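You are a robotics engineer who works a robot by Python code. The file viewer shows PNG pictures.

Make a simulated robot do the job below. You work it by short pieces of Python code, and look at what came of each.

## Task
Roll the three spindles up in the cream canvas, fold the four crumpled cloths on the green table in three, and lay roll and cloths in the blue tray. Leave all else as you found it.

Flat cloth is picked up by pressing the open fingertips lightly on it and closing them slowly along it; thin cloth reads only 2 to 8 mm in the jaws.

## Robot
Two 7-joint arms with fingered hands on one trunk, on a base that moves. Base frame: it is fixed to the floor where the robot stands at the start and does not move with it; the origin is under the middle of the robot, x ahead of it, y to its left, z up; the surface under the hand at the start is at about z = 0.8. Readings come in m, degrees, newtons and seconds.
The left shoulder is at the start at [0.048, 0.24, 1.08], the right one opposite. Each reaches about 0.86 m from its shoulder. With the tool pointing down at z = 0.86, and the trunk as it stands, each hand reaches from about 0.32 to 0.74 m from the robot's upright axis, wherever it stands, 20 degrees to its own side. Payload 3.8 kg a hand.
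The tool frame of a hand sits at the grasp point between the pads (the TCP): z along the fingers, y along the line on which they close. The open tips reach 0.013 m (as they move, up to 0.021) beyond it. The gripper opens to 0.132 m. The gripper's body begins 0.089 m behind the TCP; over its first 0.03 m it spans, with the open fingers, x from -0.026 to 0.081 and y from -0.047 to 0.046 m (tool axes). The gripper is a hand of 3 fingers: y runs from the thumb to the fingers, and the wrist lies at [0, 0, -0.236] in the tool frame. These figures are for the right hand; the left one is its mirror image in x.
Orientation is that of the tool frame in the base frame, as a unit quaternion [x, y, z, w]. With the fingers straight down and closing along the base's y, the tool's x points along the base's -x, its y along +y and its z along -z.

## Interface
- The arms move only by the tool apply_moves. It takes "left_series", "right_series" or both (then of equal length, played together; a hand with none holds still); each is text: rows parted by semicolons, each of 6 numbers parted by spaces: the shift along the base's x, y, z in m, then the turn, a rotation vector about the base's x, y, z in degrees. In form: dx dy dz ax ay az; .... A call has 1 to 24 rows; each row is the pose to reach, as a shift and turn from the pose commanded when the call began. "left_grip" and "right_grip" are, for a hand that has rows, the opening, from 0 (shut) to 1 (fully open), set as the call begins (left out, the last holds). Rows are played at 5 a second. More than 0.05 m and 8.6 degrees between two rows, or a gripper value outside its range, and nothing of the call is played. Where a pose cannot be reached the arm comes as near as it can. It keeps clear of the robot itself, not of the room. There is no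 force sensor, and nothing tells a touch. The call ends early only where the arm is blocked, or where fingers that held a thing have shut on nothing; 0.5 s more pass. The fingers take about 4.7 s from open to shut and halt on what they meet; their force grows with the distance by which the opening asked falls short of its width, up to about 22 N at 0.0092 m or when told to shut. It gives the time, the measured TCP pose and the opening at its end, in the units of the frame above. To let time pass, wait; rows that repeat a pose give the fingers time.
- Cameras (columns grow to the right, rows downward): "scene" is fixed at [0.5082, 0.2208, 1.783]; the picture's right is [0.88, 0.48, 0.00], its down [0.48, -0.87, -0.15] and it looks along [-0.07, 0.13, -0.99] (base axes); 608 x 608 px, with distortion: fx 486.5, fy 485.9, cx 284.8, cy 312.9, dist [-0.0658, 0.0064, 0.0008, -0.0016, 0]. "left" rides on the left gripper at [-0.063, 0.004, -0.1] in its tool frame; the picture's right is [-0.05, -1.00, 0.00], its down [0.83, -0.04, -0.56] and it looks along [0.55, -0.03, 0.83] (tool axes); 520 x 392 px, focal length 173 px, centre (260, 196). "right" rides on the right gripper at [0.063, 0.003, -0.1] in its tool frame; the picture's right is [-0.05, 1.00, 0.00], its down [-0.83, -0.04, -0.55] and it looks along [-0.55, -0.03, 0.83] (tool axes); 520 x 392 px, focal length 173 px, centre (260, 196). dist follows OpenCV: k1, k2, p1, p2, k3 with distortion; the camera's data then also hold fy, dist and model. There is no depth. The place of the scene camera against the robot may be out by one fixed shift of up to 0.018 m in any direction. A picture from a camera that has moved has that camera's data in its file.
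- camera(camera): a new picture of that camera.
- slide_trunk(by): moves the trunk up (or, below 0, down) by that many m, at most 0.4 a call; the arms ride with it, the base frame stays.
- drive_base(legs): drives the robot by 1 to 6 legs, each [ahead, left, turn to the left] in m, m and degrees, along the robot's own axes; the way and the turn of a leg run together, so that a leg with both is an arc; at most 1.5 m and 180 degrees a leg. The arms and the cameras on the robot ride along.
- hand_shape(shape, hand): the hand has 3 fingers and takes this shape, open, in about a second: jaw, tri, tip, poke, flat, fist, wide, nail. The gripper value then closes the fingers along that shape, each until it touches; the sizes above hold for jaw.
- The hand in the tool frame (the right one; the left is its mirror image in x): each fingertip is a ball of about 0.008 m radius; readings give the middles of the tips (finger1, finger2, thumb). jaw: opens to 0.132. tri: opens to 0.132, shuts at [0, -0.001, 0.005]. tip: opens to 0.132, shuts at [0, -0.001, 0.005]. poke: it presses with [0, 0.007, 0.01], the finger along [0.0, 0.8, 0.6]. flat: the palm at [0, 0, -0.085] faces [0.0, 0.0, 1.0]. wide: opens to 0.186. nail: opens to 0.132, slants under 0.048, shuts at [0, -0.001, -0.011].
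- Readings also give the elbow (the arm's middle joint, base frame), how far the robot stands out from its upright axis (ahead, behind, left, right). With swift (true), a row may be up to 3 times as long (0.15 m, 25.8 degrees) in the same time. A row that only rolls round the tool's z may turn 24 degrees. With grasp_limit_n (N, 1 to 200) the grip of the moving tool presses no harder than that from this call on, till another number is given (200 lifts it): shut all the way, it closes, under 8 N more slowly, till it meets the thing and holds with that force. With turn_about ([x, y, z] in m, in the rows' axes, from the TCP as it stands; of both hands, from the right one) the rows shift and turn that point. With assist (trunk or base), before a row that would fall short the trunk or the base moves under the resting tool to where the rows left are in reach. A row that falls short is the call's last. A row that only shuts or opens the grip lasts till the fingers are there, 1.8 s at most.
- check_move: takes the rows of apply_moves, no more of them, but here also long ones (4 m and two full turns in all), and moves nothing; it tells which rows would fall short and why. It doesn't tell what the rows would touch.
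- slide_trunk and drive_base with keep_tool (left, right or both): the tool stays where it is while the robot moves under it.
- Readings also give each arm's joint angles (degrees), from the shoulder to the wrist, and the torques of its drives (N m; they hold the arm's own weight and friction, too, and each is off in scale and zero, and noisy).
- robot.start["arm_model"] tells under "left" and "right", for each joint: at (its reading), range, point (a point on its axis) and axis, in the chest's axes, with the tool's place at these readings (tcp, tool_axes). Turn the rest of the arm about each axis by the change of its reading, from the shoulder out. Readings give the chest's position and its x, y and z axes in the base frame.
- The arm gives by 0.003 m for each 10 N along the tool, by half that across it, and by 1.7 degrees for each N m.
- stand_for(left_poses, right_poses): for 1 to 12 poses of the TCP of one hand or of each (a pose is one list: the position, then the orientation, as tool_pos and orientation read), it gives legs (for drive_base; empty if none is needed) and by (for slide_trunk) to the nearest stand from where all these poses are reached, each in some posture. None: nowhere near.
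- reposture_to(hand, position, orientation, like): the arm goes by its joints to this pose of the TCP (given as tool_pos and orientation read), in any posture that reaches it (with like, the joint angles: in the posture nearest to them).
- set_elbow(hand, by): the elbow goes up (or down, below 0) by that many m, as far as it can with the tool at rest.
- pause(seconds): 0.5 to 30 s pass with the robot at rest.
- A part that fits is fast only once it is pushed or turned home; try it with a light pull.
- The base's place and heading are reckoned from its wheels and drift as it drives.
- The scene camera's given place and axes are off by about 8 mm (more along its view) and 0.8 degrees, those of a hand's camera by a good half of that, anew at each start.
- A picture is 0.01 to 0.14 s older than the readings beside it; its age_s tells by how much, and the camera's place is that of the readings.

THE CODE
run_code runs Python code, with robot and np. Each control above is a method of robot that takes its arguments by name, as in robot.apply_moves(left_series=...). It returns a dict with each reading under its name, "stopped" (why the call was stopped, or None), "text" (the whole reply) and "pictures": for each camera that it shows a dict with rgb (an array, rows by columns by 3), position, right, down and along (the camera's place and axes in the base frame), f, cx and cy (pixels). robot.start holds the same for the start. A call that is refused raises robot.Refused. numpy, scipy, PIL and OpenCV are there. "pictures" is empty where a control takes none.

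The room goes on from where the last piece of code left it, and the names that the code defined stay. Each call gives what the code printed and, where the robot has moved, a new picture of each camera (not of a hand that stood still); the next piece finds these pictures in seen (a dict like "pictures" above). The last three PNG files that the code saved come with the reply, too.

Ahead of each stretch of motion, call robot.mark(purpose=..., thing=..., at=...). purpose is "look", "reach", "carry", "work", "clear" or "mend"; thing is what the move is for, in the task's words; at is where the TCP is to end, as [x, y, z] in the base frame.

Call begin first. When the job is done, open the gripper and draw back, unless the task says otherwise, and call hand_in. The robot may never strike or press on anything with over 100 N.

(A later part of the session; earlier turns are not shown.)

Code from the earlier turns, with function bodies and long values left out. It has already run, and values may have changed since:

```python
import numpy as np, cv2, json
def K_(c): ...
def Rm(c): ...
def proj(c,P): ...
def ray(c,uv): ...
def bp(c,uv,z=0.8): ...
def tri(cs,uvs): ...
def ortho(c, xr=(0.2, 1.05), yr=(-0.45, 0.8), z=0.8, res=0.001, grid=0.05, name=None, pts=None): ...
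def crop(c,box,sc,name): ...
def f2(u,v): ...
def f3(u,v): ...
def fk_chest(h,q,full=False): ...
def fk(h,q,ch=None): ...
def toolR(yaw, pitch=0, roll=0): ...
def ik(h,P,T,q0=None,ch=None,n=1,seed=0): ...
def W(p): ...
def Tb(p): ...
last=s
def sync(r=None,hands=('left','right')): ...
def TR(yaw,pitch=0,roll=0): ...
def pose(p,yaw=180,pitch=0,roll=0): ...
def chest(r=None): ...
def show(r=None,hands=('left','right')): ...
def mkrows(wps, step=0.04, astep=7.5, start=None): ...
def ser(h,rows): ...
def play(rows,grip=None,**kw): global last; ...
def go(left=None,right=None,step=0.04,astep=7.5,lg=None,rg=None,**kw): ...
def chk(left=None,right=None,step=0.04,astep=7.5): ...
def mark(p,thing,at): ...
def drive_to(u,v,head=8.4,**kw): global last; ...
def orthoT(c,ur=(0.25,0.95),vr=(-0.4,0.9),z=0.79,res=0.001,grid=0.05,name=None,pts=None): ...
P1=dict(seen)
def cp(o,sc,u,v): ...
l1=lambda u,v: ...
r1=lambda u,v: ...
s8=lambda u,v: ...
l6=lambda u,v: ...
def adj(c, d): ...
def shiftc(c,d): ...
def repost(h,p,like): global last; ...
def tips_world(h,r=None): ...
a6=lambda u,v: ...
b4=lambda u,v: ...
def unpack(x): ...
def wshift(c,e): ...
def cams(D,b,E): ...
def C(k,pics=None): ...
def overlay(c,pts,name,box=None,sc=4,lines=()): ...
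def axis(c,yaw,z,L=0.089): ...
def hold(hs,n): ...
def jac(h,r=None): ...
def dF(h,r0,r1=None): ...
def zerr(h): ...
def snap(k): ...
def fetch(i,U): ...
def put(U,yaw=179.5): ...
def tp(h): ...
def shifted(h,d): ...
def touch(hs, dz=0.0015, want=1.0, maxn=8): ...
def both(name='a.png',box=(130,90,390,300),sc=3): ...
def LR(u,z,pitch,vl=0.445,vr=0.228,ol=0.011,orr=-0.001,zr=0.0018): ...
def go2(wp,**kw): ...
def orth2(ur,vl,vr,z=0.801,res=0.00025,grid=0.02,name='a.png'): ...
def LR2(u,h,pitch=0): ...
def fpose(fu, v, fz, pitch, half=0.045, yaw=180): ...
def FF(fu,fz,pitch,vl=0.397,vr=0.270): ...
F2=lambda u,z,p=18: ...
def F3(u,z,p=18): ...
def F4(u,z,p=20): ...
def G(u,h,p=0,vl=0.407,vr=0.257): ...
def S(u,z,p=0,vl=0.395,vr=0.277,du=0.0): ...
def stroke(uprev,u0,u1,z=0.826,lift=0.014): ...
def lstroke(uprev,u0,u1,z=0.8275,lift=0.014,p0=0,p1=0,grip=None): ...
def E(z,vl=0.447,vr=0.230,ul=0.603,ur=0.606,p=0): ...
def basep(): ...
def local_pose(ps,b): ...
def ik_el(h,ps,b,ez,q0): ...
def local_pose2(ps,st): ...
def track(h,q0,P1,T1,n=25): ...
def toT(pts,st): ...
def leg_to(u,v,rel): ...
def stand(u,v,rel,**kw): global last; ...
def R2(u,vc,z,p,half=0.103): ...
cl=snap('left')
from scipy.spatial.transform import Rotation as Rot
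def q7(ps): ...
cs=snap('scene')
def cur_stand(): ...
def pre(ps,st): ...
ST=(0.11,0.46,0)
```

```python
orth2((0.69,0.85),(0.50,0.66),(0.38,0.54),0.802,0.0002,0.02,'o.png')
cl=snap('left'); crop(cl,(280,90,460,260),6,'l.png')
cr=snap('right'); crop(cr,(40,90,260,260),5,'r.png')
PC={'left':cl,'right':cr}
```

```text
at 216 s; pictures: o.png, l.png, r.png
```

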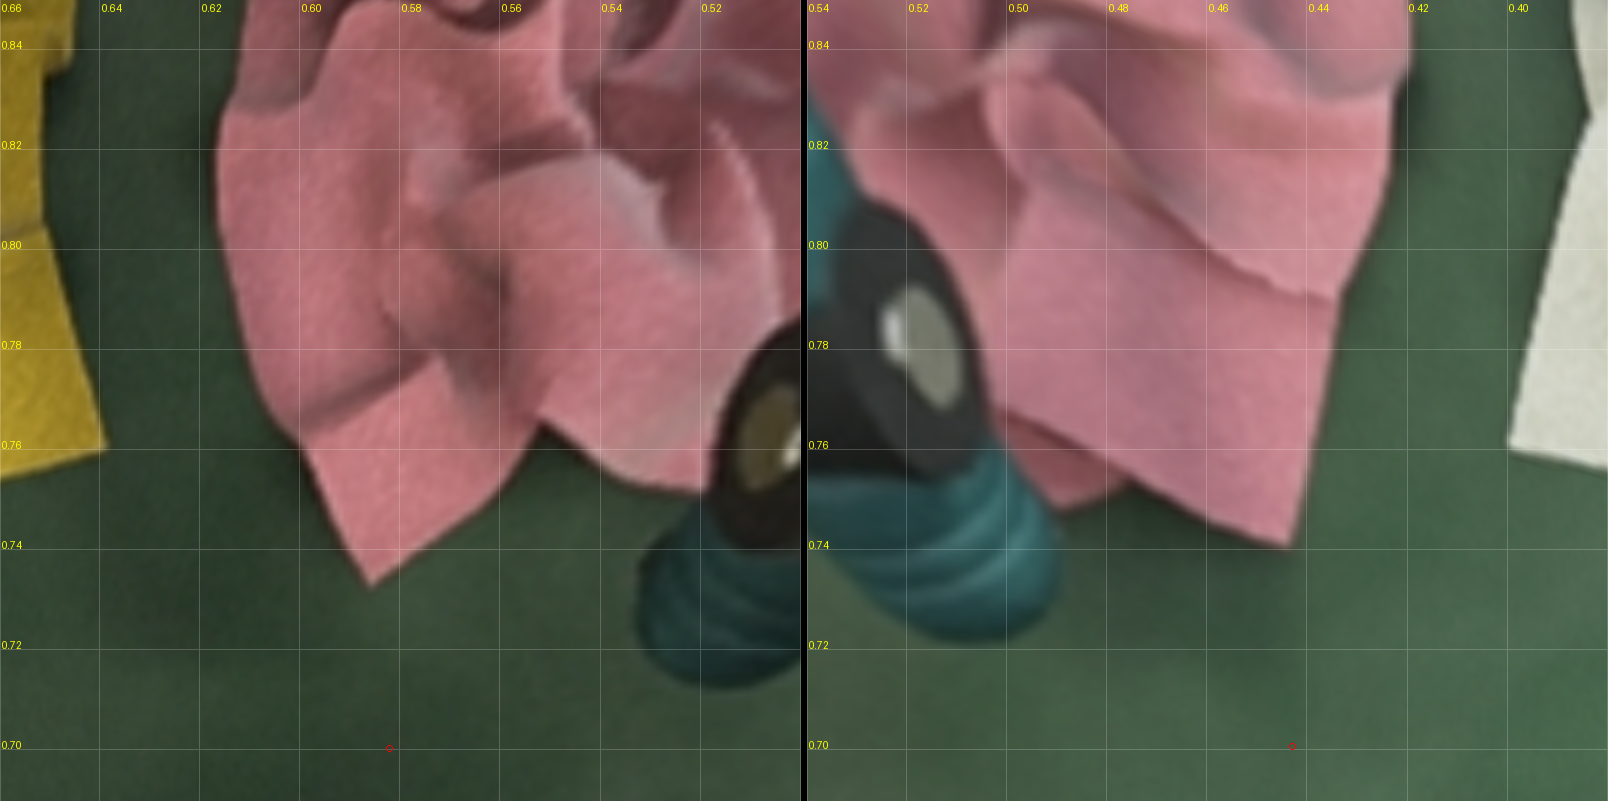

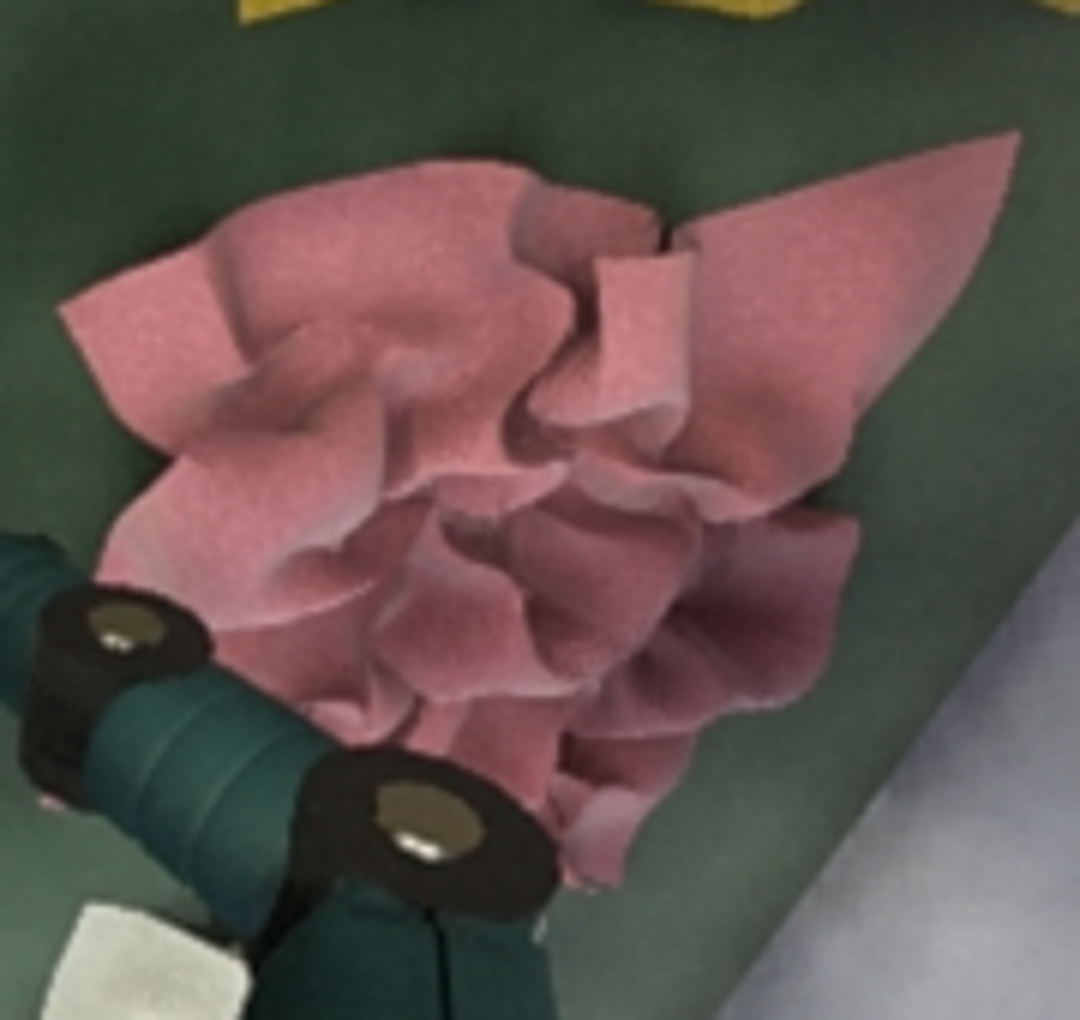

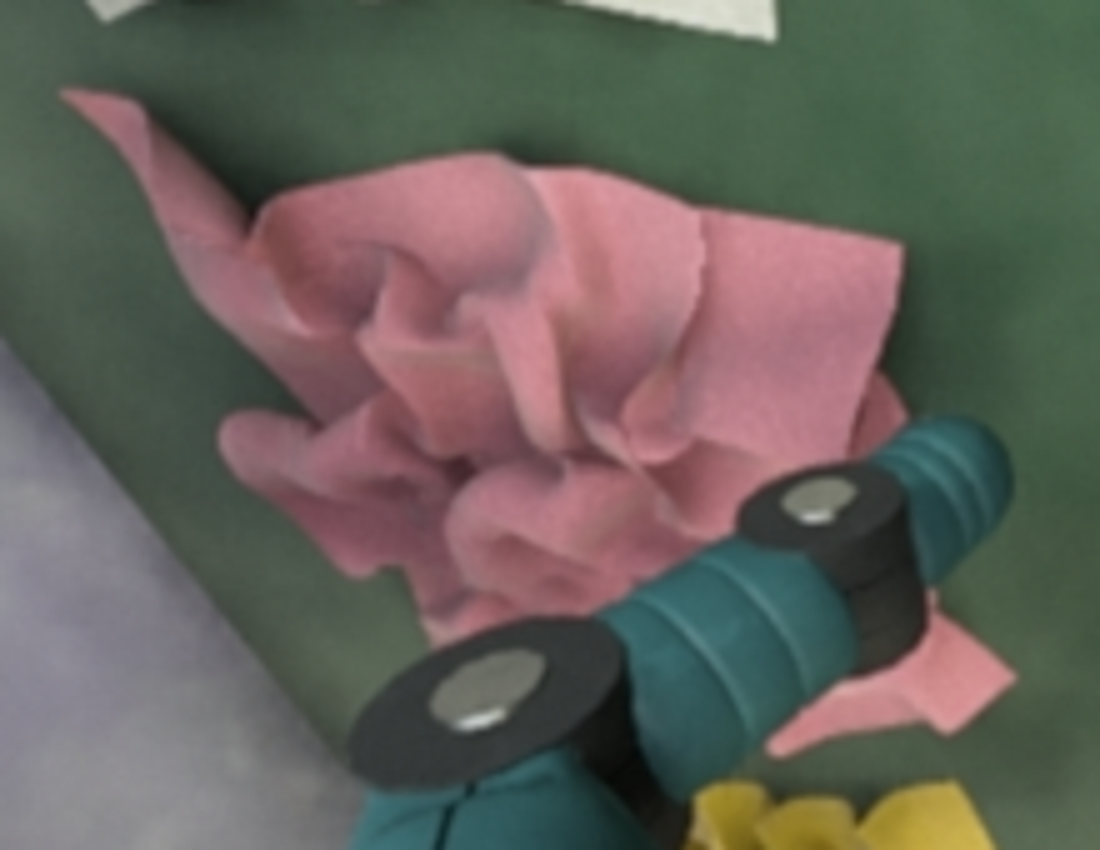

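```python
PL=lambda z:pose([0.764,0.580,z],208,0)
PR=lambda z:pose([0.7726,0.4553,z+0.0015],163,0)
r=chk(left=[PL(0.85),PL(0.812)],right=[PR(0.85),PR(0.812)])
print(r if r is None or isinstance(r,str) else r.get('text'))
print(np.round(Rot.from_euler('z',-8.4,degrees=True).as_matrix()@PL(0.8)[1],2))
```

```text
8 rows: every row is in reach
left fingertips at the last pose, as now bent (base frame): [[0.648, 0.684, 0.807], [0.663, 0.665, 0.807], [0.687, 0.698, 0.808]]
right fingertips at the last pose, as now bent (base frame): [[0.677, 0.555, 0.809], [0.681, 0.579, 0.809], [0.717, 0.561, 0.81]]
every row is in reach
left fingertips at the last pose, as now bent (base frame): [[0.648, 0.684, 0.807], [0.663, 0.665, 0.807], [0.687, 0.698, 0.808]]
right fingertips at the last pose, as now bent (base frame): [[0.677, 0.555, 0.809], [0.681, 0.579, 0.809], [0.717, 0.561, 0.81]]
[[ 0.47 -0.88  0.  ]
 [-0.88 -0.47  0.  ]
 [ 0.    0.   -1.  ]]
at 216 s; pictures: scene
```

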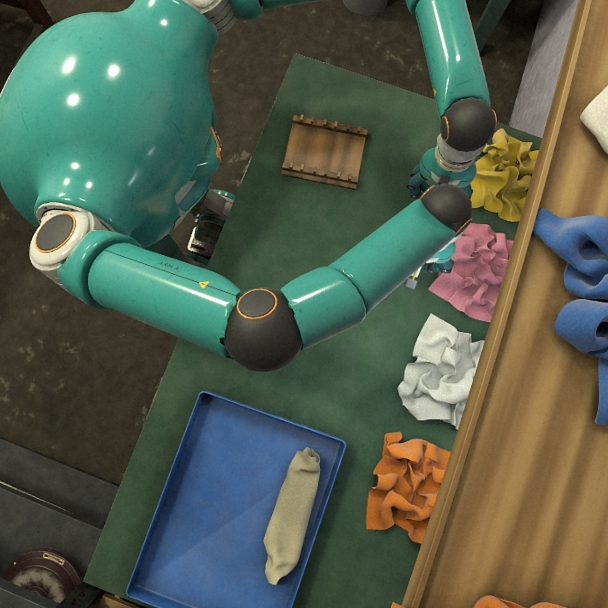

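```python
mark('reach','pink cloth',W([0.768,0.518,0.813]))
go2([(pose([0.725,0.581,0.868],196,2),pose([0.73,0.45,0.869],170,2)),(PL(0.842),PR(0.842)),(PL(0.826),PR(0.826))],step=0.018)
show()
orth2((0.71,0.83),(0.52,0.64),(0.40,0.52),0.803,0.00018,0.02,'o.png')
```

```text
t 218.9 stopped None base [0.042, 0.4714, 8.6] chest [0.0809, 0.4757, 1.0779]
left uvz [0.7637 0.5811 0.8261] err mm [-0.3  1.1  0.1] deg [-0.2  0.1 -0.1] open 0.0218 q [112.1, 38.7, -80.3, 53.8, -85.3, 85.1, 66.9]
   tips [[-0.0125, 0.0189, 0.0044], [0.0111, 0.0194, 0.0049], [0.0003, -0.0199, 0.0042]] tq [18.84, 5.37, 5.18, -0.13, 0.03, -0.01, 0.08]
right uvz [0.7725 0.4557 0.8276] err mm [-0.1  0.4  0.1] deg [-0.3  0.1  0.1] open 0.0233 q [121.5, 12.2, -105.3, 19.3, -59.9, 82.9, 47.5]
   tips [[0.0126, 0.0187, 0.0053], [-0.0123, 0.0192, 0.0044], [-0.0004, -0.0202, 0.0036]] tq [17.86, 5.86, 2.1, -3.33, -0.19, -0.01, -0.09]
at 219 s; pictures: scene, right, left, o.png
```

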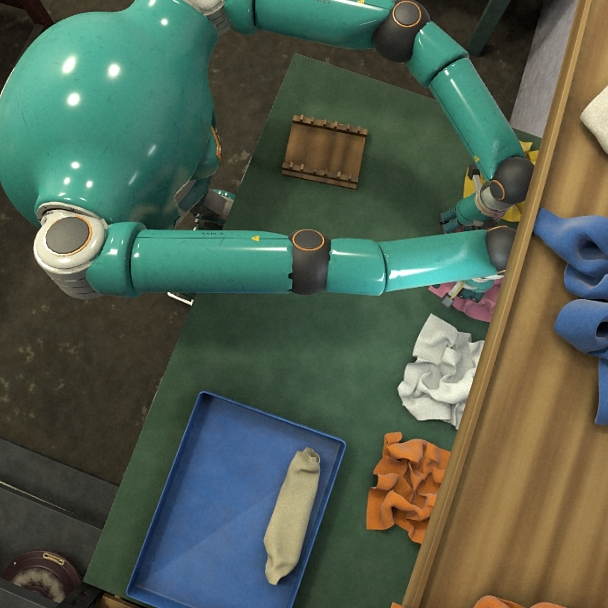

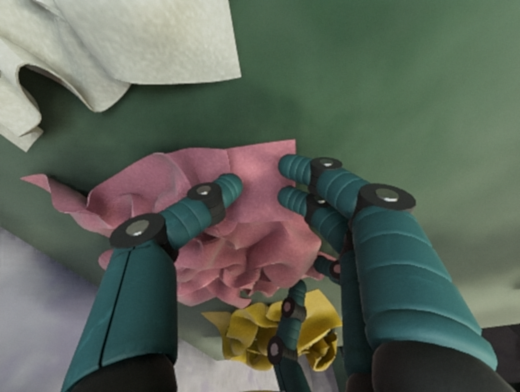

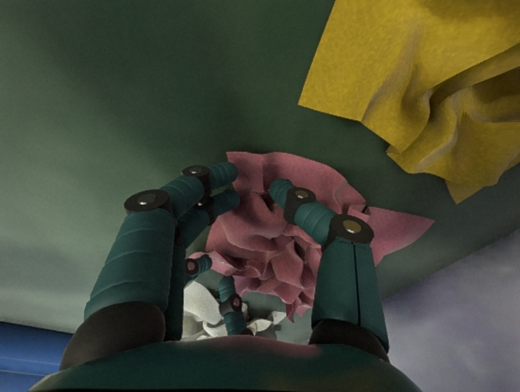

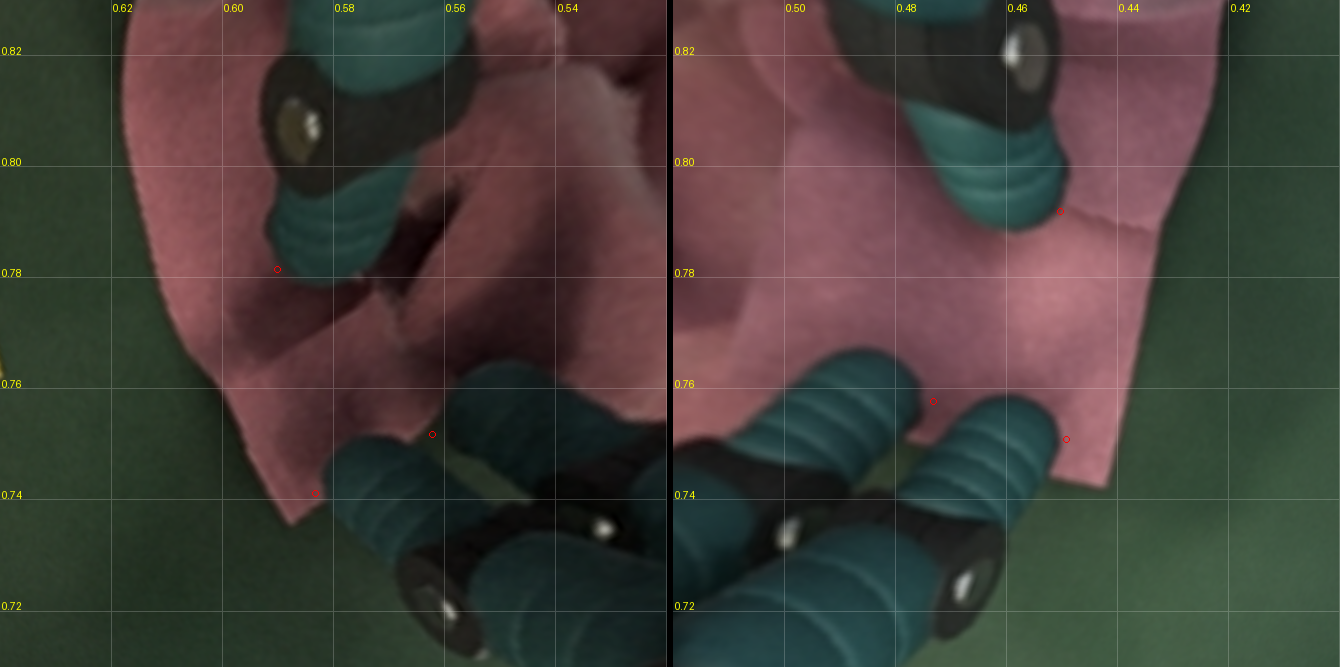

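```python
PL=lambda z:pose([0.7675,0.5815,z],208,0)
PR=lambda z:pose([0.7726,0.4553,z+0.0015],163,0)
go2([(PL(0.8125),PR(0.8125))],step=0.005)
print(zerr('left'),zerr('right')); show()
both('b0.png',(170,110,370,260),4)
```

```text
2.2999999999999687 1.9000000000000128
t 219.9 stopped None base [0.0419, 0.4714, 8.6] chest [0.0799, 0.4757, 1.0778]
left uvz [0.767  0.5824 0.8148] err mm [-0.5  0.9  2.3] deg [-0.3  0.  -0.1] open 0.0226 q [111.2, 37.5, -80.5, 51.5, -85.6, 84.1, 65.5]
   tips [[-0.0125, 0.0189, 0.0044], [0.0111, 0.0194, 0.0049], [0.0003, -0.0199, 0.0042]] tq [16.34, 3.91, 4.13, -0.57, -0.14, -0.25, 0.04]
right uvz [0.7722 0.4561 0.8159] err mm [-0.4  0.8  1.9] deg [-0.2  0.   0.1] open 0.0237 q [120.2, 11.0, -105.4, 17.3, -60.1, 82.3, 46.6]
   tips [[0.0126, 0.0187, 0.0053], [-0.0123, 0.0192, 0.0044], [-0.0004, -0.0202, 0.0036]] tq [15.41, 4.58, 1.87, -3.33, -0.32, 0.22, -0.11]
at 220 s; pictures: scene, right, left, b0.png
```

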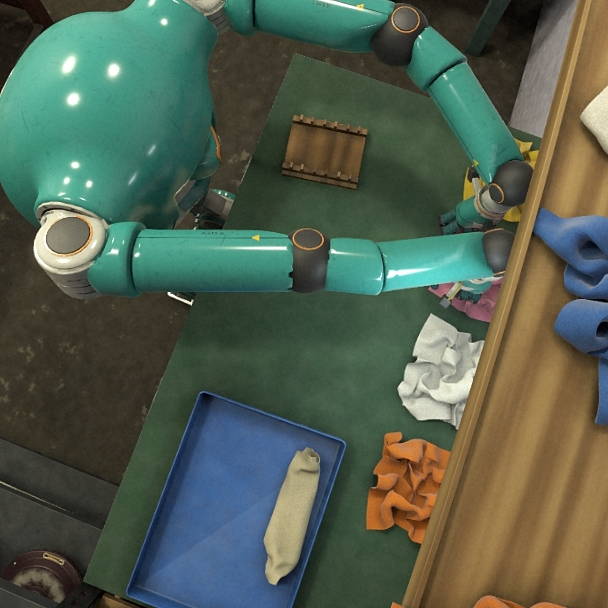

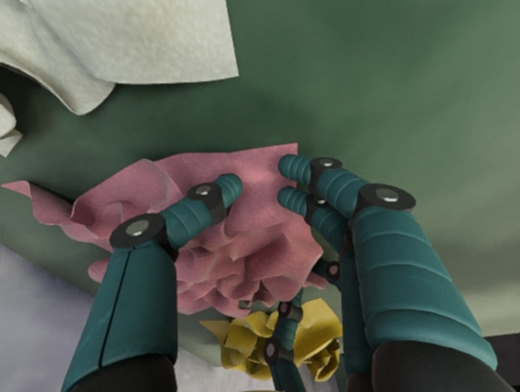

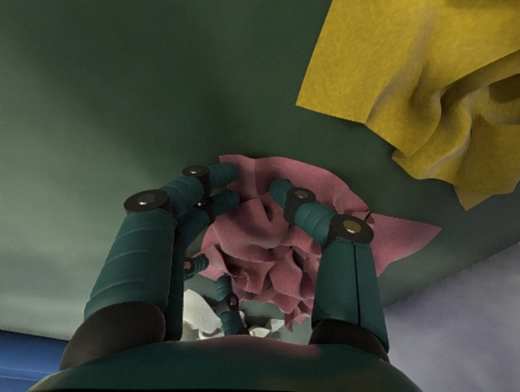

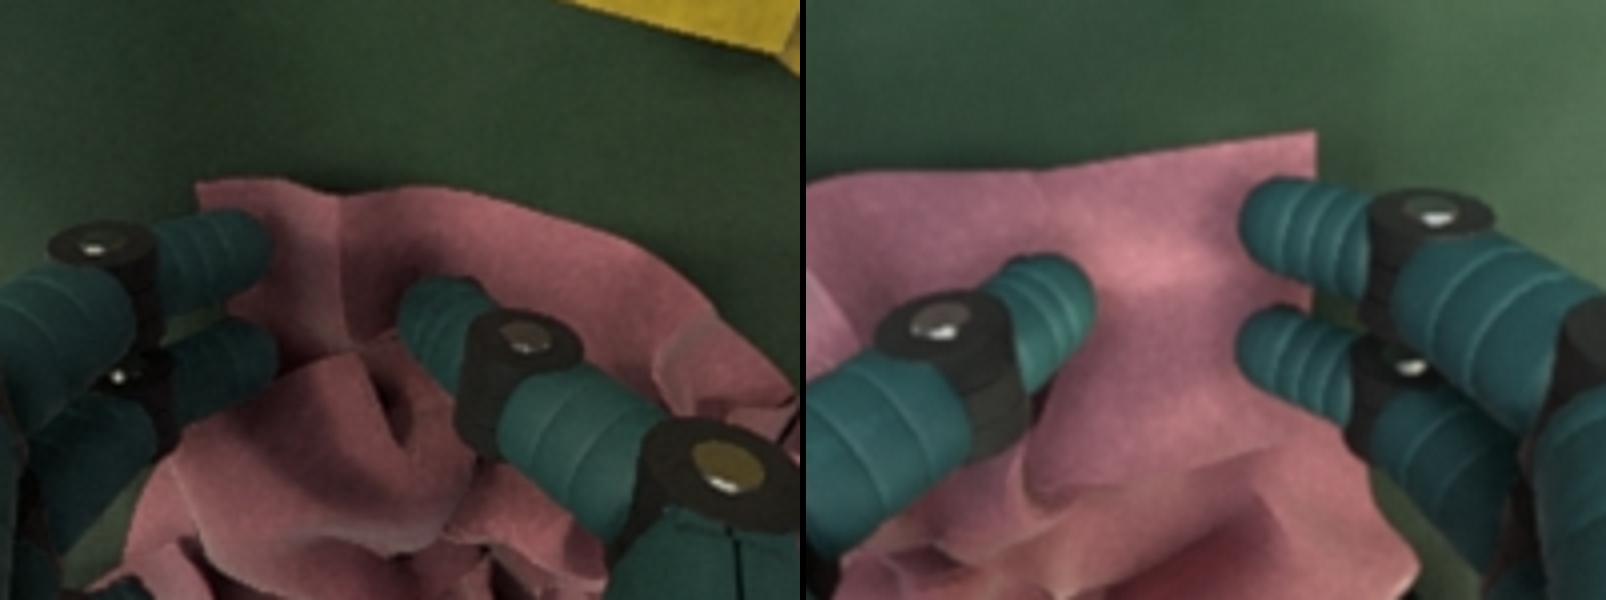

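```python
mark('work','pink cloth',W([0.768,0.518,0.813]))
play({'left':[PL(0.8125)]*7,'right':[PR(0.8125)]*7},{'left':0,'right':0})
show()
both('b0.png',(170,110,370,260),4)
```

```text
t 222.8 stopped None base [0.042, 0.4714, 8.6] chest [0.0801, 0.4756, 1.0776]
left uvz [0.767  0.5827 0.815 ] err mm [-0.5  1.2  2.5] deg [-0.3  0.  -0.1] open 0.0 q [111.2, 37.7, -80.5, 51.8, -85.7, 84.1, 65.7]
   tips [[-0.0119, 0.0072, 0.0058], [0.0119, 0.0075, 0.0055], [0.0001, -0.006, 0.0041]] tq [16.63, 4.47, 4.04, -0.34, -0.1, -0.09, 0.08]
right uvz [0.7724 0.4561 0.8164] err mm [-0.2  0.8  2.4] deg [-0.2  0.   0.1] open 0.0 q [120.3, 11.0, -105.3, 17.3, -60.1, 82.4, 46.5]
   tips [[0.0113, -0.0003, 0.0045], [-0.0124, 0.0052, 0.0065], [-0.0001, -0.0028, 0.0042]] tq [15.15, 4.75, 1.55, -3.57, -0.28, -0.15, -0.06]
at 223 s; pictures: scene, right, left, b0.png
```

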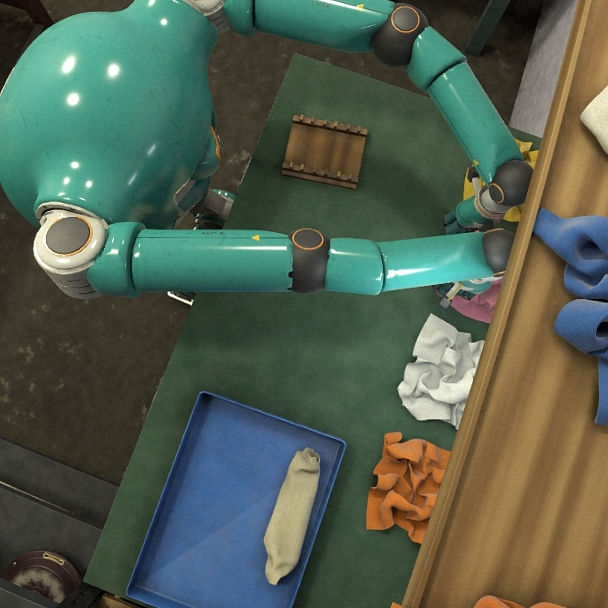

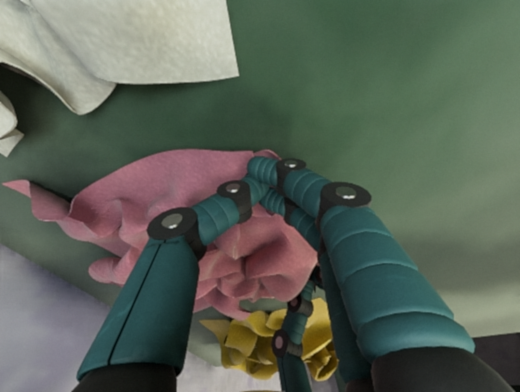

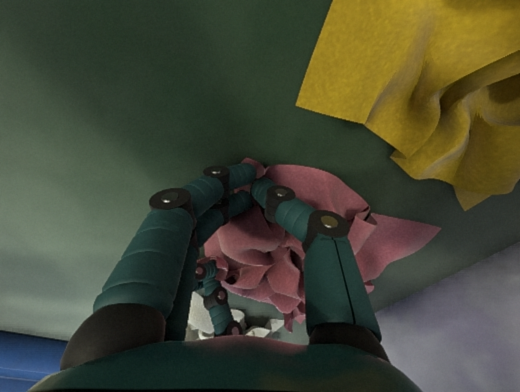

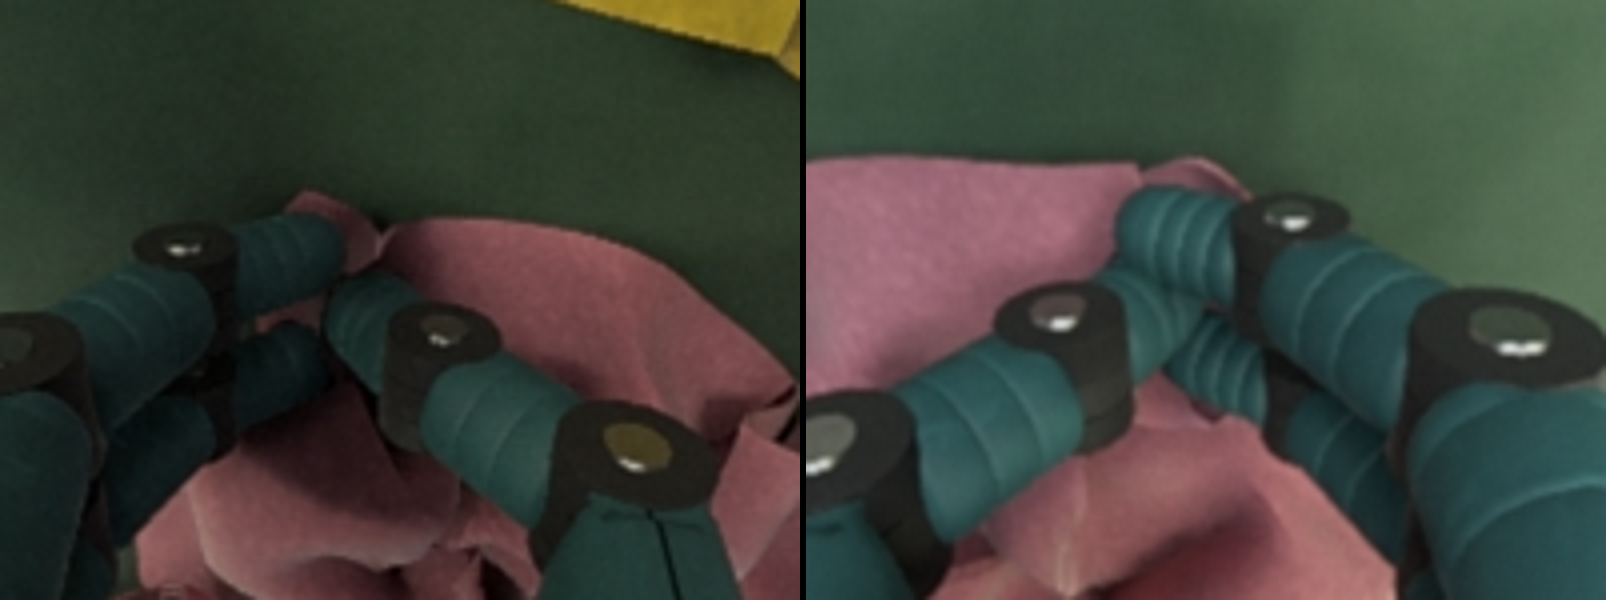

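```python
go2([(pose([0.762,0.5815,0.838],208,0),pose([0.767,0.4553,0.8395],163,0))],step=0.008)
show()
both('b0.png',(150,100,390,330),4)
```

```text
t 224.8 stopped None base [0.042, 0.4714, 8.6] chest [0.0808, 0.4757, 1.0778]
left uvz [0.7619 0.5828 0.8386] err mm [-0.1  1.3  0.6] deg [-0.3  0.  -0.1] open 0.0 q [112.9, 39.7, -79.9, 55.0, -85.0, 86.2, 67.4]
   tips [[-0.0122, 0.0064, 0.0061], [0.0125, 0.0062, 0.0039], [0.0001, -0.006, 0.0041]] tq [18.28, 4.23, 5.03, -0.32, -0.01, -0.01, 0.06]
right uvz [0.7665 0.4555 0.8393] err mm [-0.5  0.2 -0.2] deg [-0.3  0.2  0.1] open 0.0 q [123.8, 16.6, -105.2, 28.7, -60.1, 81.5, 51.9]
   tips [[0.0113, -0.0003, 0.0045], [-0.0124, 0.0052, 0.0065], [-0.0001, -0.0028, 0.0042]] tq [18.01, 5.71, 3.41, -3.69, -0.23, 0.0, -0.06]
at 225 s; pictures: scene, right, left, b0.png
```

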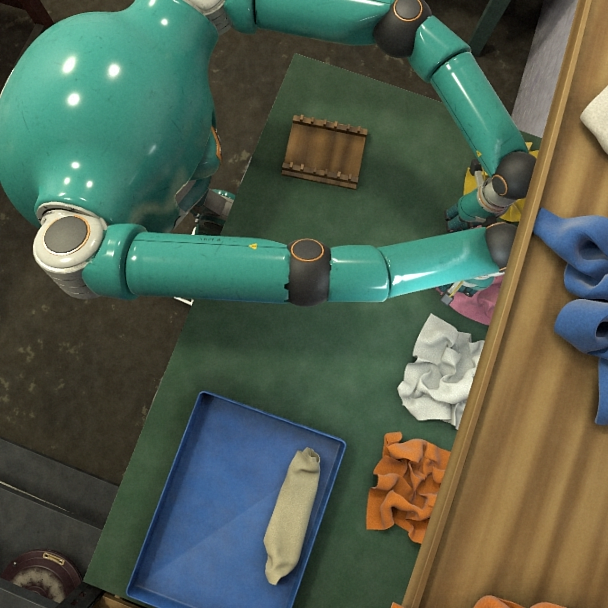

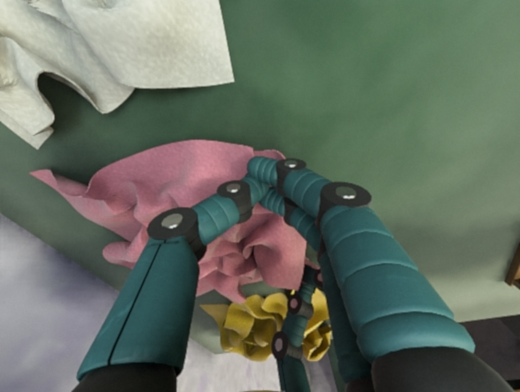

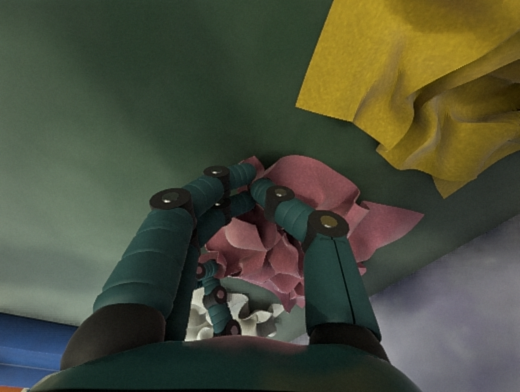

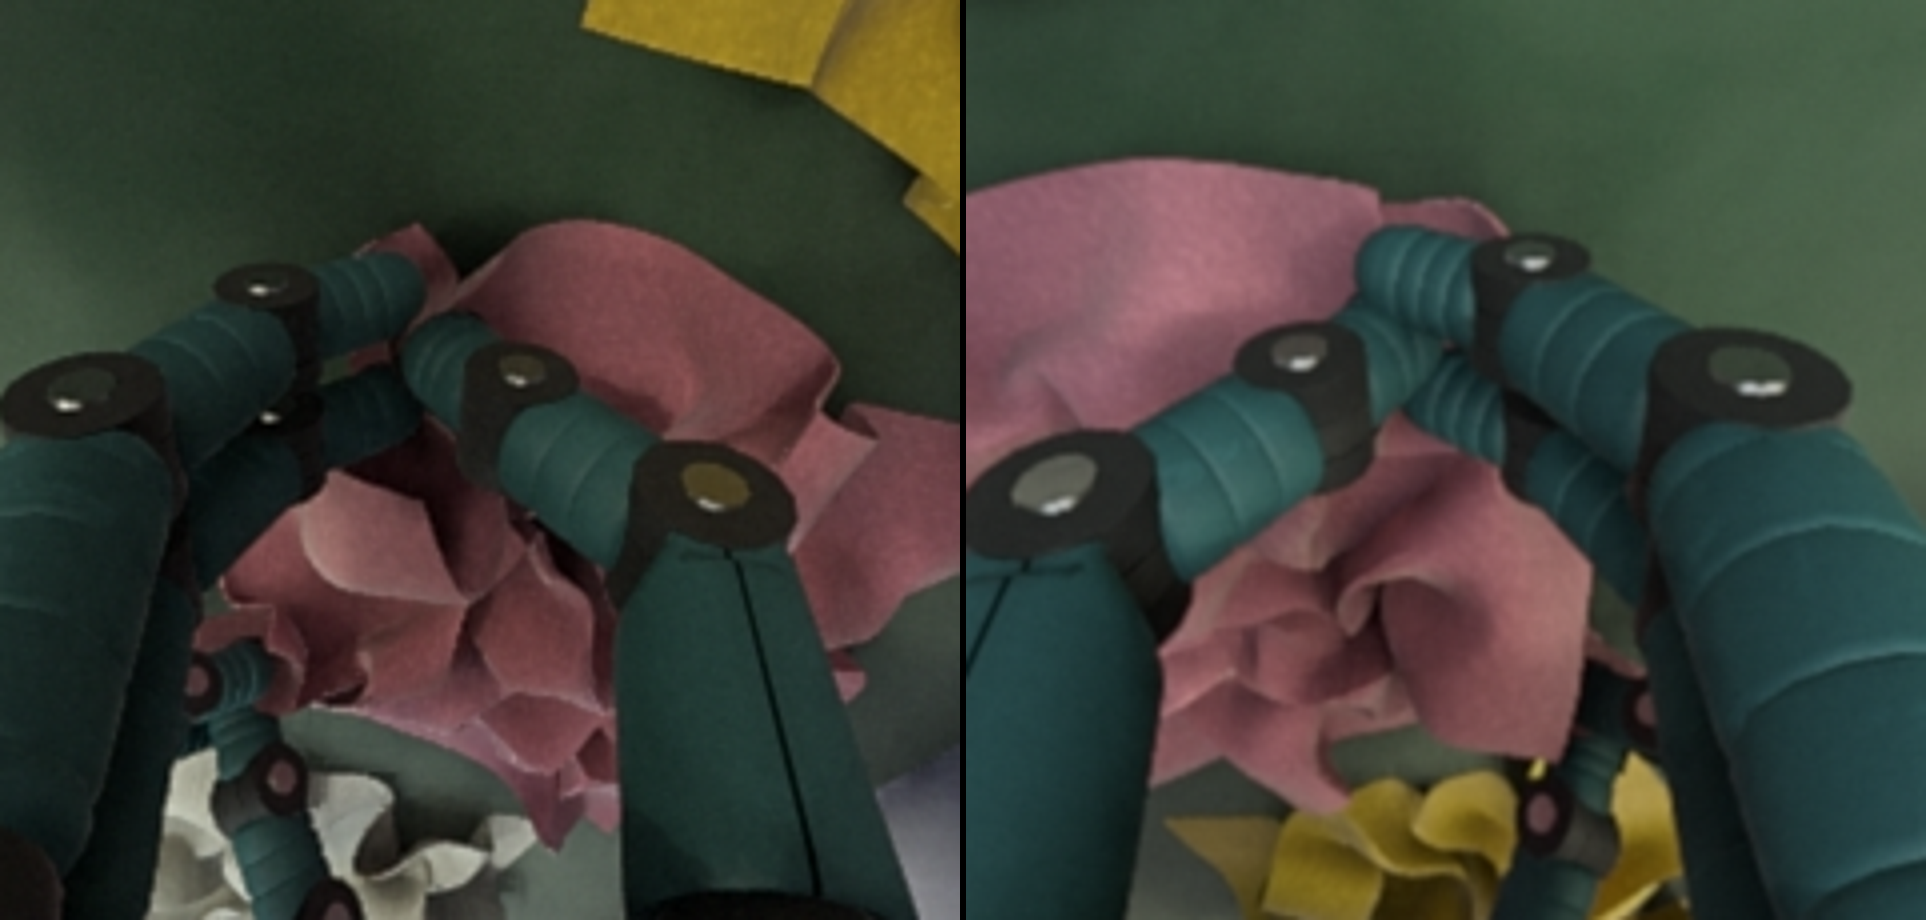

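```python
def H(u,vc,z,half,p=0,dy=0,du=0):
    return (pose([u-du,vc+half,z],180+dy,p),pose([u+du,vc-half,z+0.0015],180-dy,p))
mark('carry','pink cloth',W([0.58,0.48,1.0]))
go2([H(0.715,0.517,0.868,0.066,4,16),H(0.65,0.51,0.92,0.075,10,8),H(0.585,0.49,0.99,0.09,15,0)],step=0.025)
show()
both('b0.png',(60,60,460,392),2)
```

```text
t 228.0 stopped None base [0.042, 0.4714, 8.6] chest [0.0809, 0.4758, 1.0778]
left uvz [0.5849 0.5802 0.99  ] err mm [-0.1  0.2  0. ] deg [0.  0.3 0.3] open 0.0 q [125.6, 66.6, -72.3, 117.8, -83.4, 91.1, 80.1]
   tips [[-0.0122, 0.0064, 0.0061], [0.0122, 0.006, 0.0046], [0.0001, -0.006, 0.0041]] tq [13.15, 2.13, 5.99, -1.92, -0.23, 0.0, 0.04]
right uvz [0.5849 0.401  0.9908] err mm [-0.1  1.  -0.7] deg [-0.1  0.3 -0.2] open 0.0 q [152.7, 56.3, -104.7, 112.7, -71.7, 70.6, 81.5]
   tips [[0.0113, -0.0003, 0.0045], [-0.0124, 0.0052, 0.0065], [-0.0001, -0.0028, 0.0042]] tq [11.8, 1.88, 5.88, -3.94, -0.36, 0.08, -0.1]
at 228 s; pictures: scene, right, left, b0.png
```

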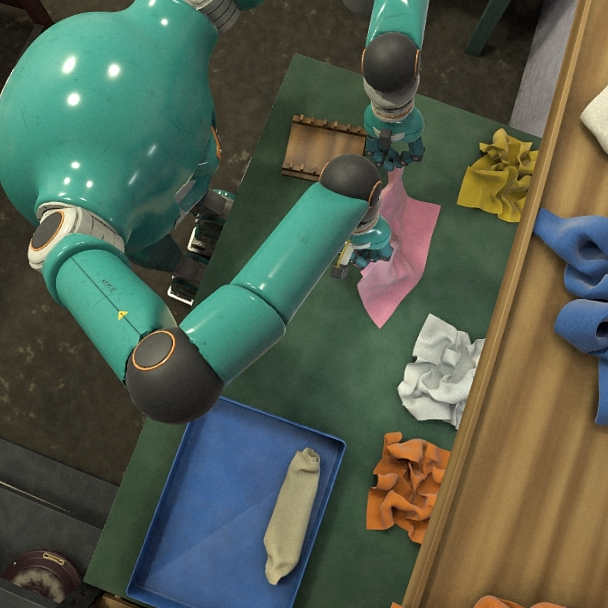

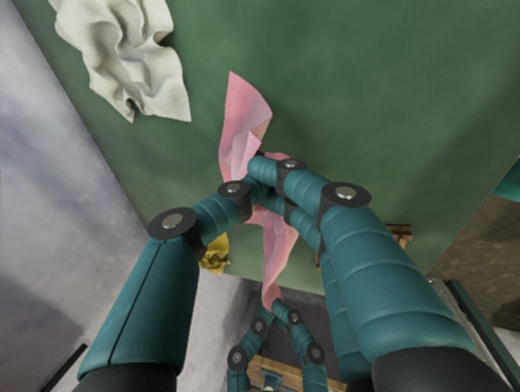

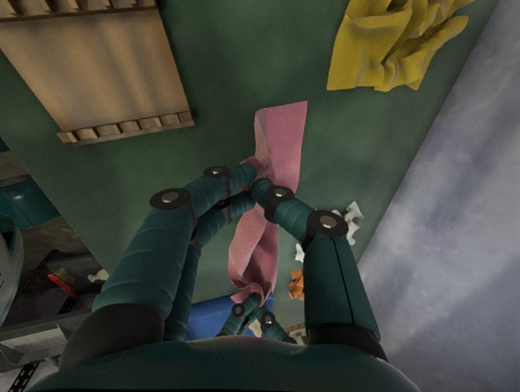

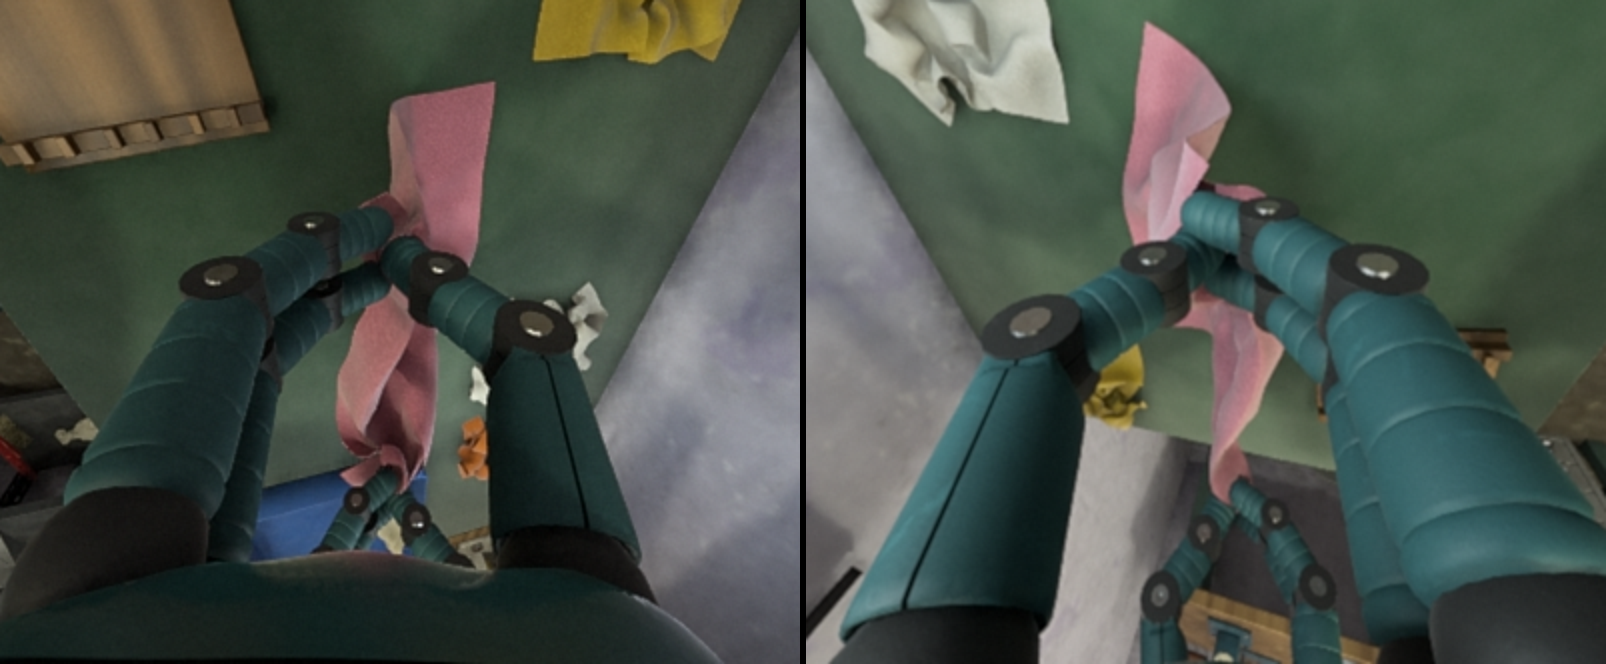

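```python
cs=snap('scene')
orthoT(cs,(0.5,0.8),(0.28,0.68),0.801,0.0004,0.02,'s.png')
orth2((0.55,0.76),(0.46,0.68),(0.30,0.52),0.801,0.0003,0.02,'o.png')
both('b0.png',(200,80,330,300),6)
```

```text
at 228 s; pictures: s.png, o.png, b0.png
```

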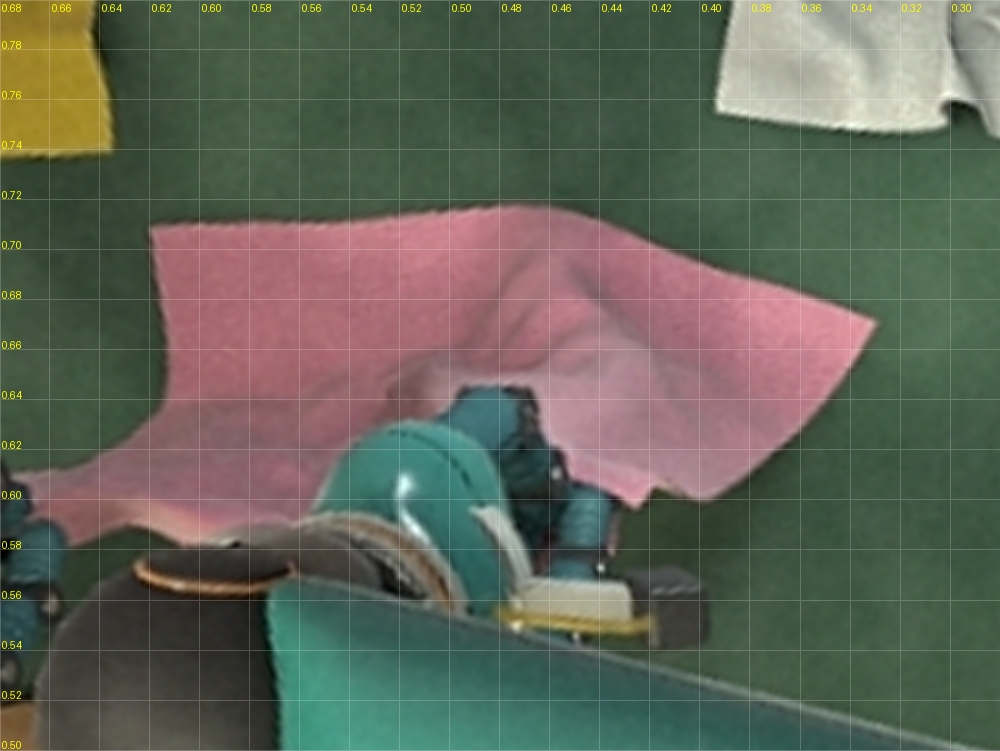

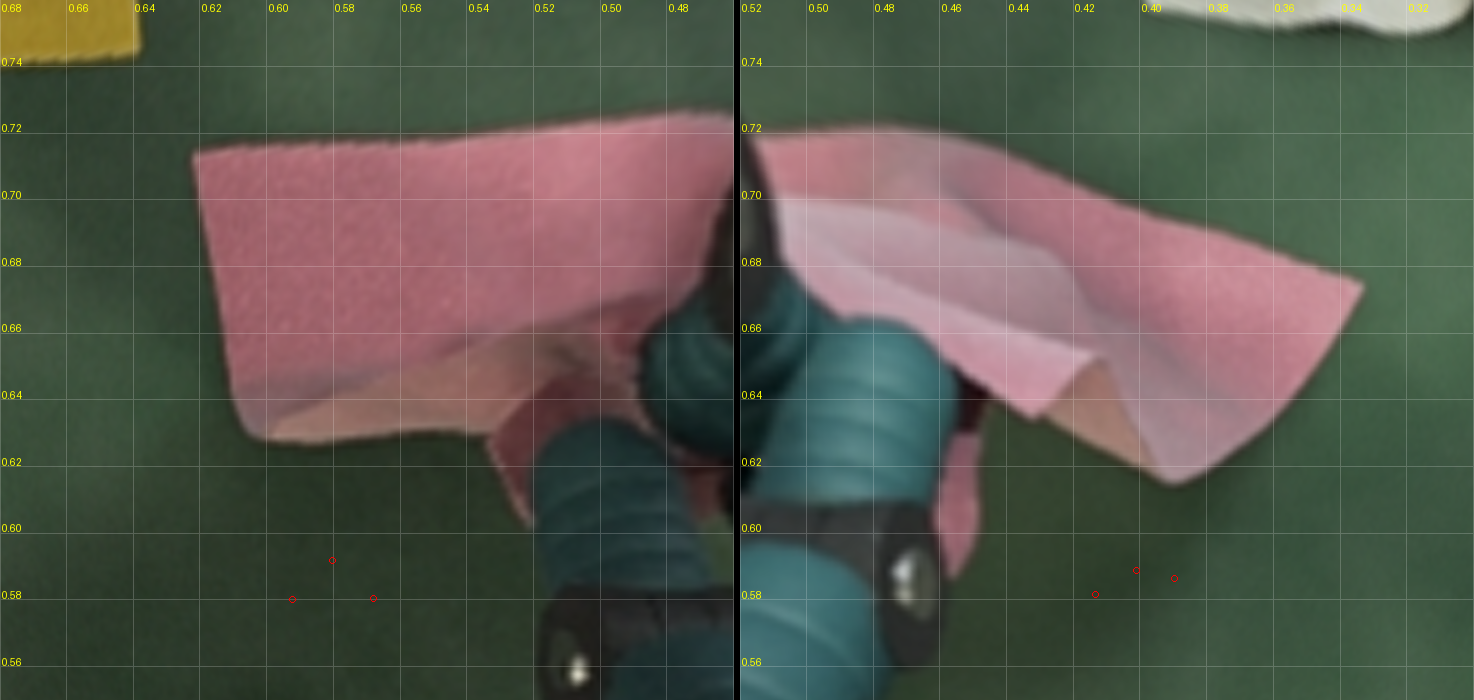

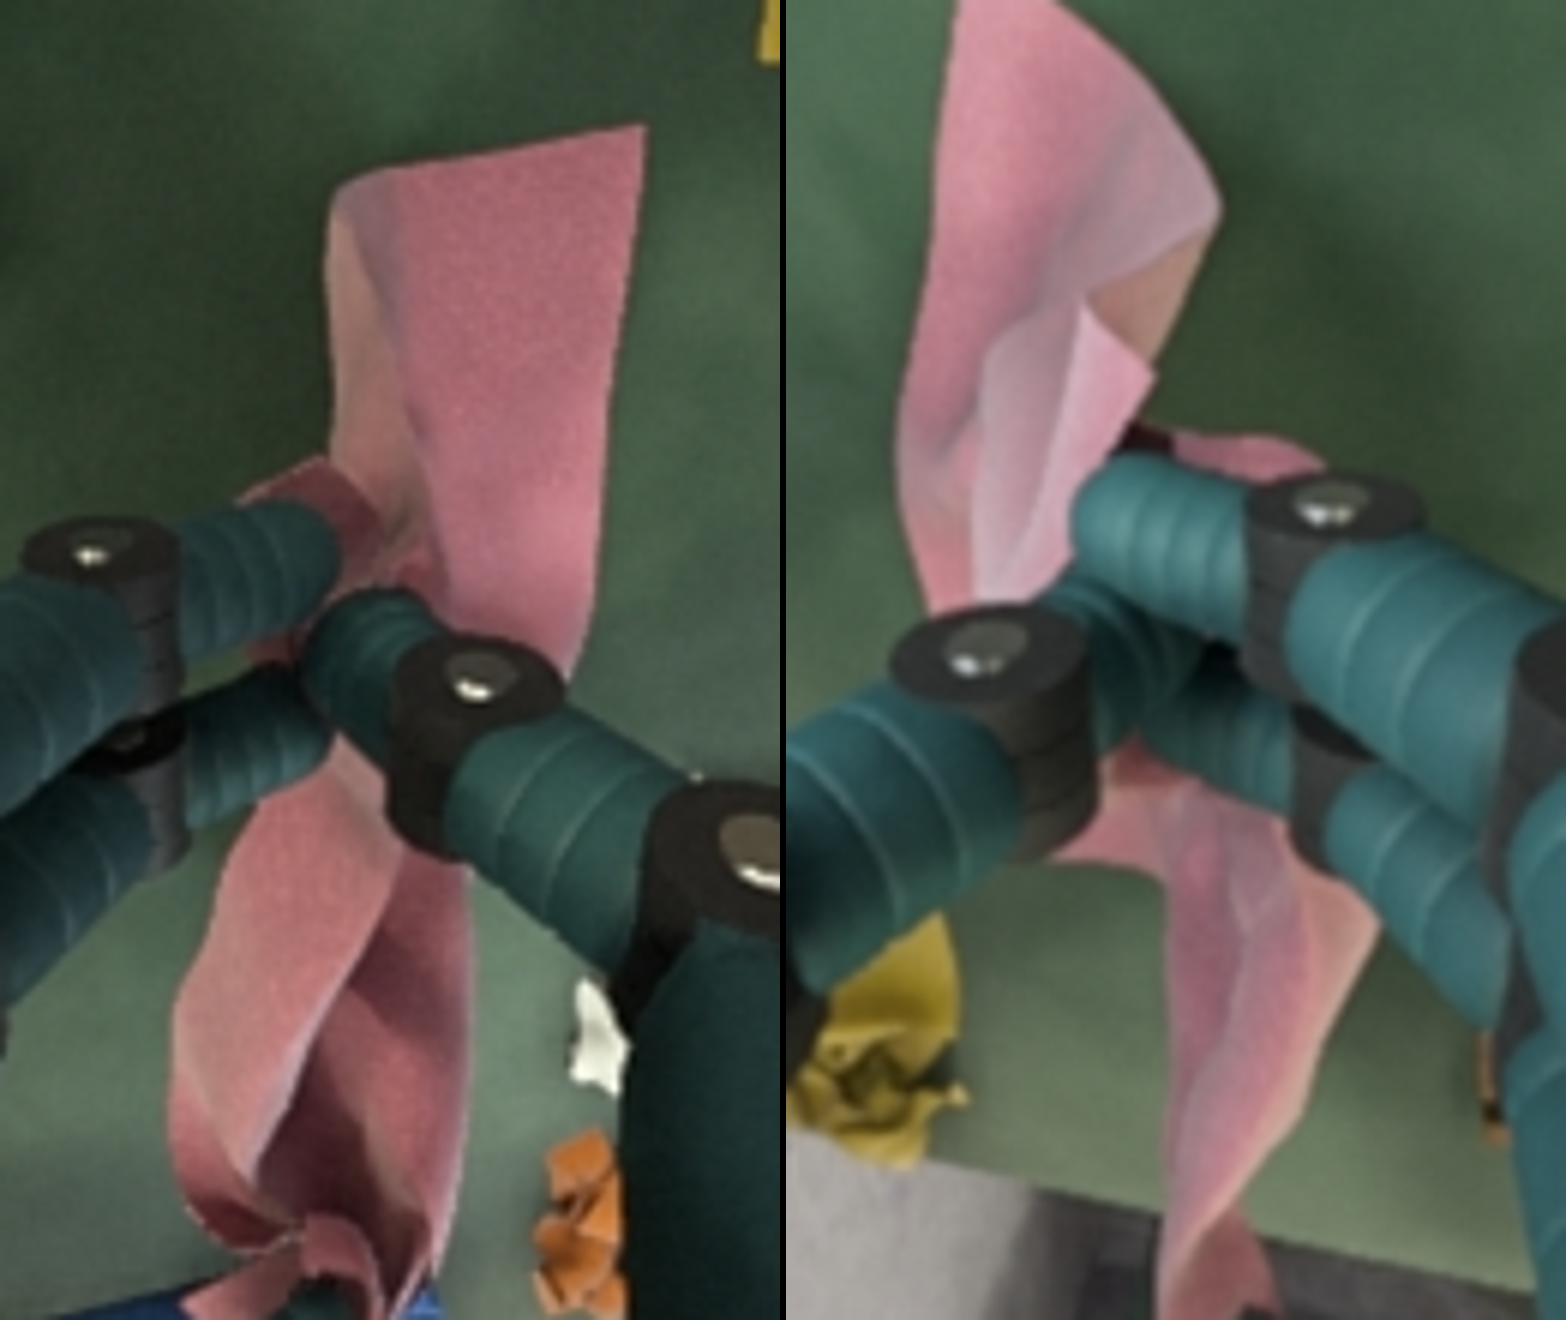

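```python
mark('work','pink cloth',W([0.68,0.33,1.10]))
go2([H(0.62,0.48,1.05,0.108,24),H(0.66,0.465,1.105,0.122,32)],step=0.022)
show()
both('b0.png',(160,60,360,392),4)
```

```text
t 229.9 stopped None base [0.0419, 0.4714, 8.6] chest [0.0809, 0.4757, 1.0774]
left uvz [0.6596 0.5872 1.1057] err mm [-0.4  0.2  0.7] deg [-0.   0.1  0. ] open 0.0 q [133.7, 66.2, -68.9, 107.3, -92.3, 94.1, 71.1]
   tips [[-0.0122, 0.0064, 0.0061], [0.0122, 0.006, 0.0046], [0.0001, -0.006, 0.0041]] tq [12.26, 3.24, 5.32, -1.93, -0.73, 0.27, 0.13]
right uvz [0.6594 0.3442 1.1068] err mm [-0.6  1.2  0.3] deg [ 0.1  0.2 -0.2] open 0.0 q [153.5, 66.3, -95.4, 106.7, -83.3, 79.7, 71.9]
   tips [[0.0113, -0.0003, 0.0045], [-0.0124, 0.0052, 0.0065], [-0.0001, -0.0028, 0.0042]] tq [10.65, 0.26, 5.45, -4.24, -0.73, 0.5, -0.06]
at 230 s; pictures: scene, right, left, b0.png
```

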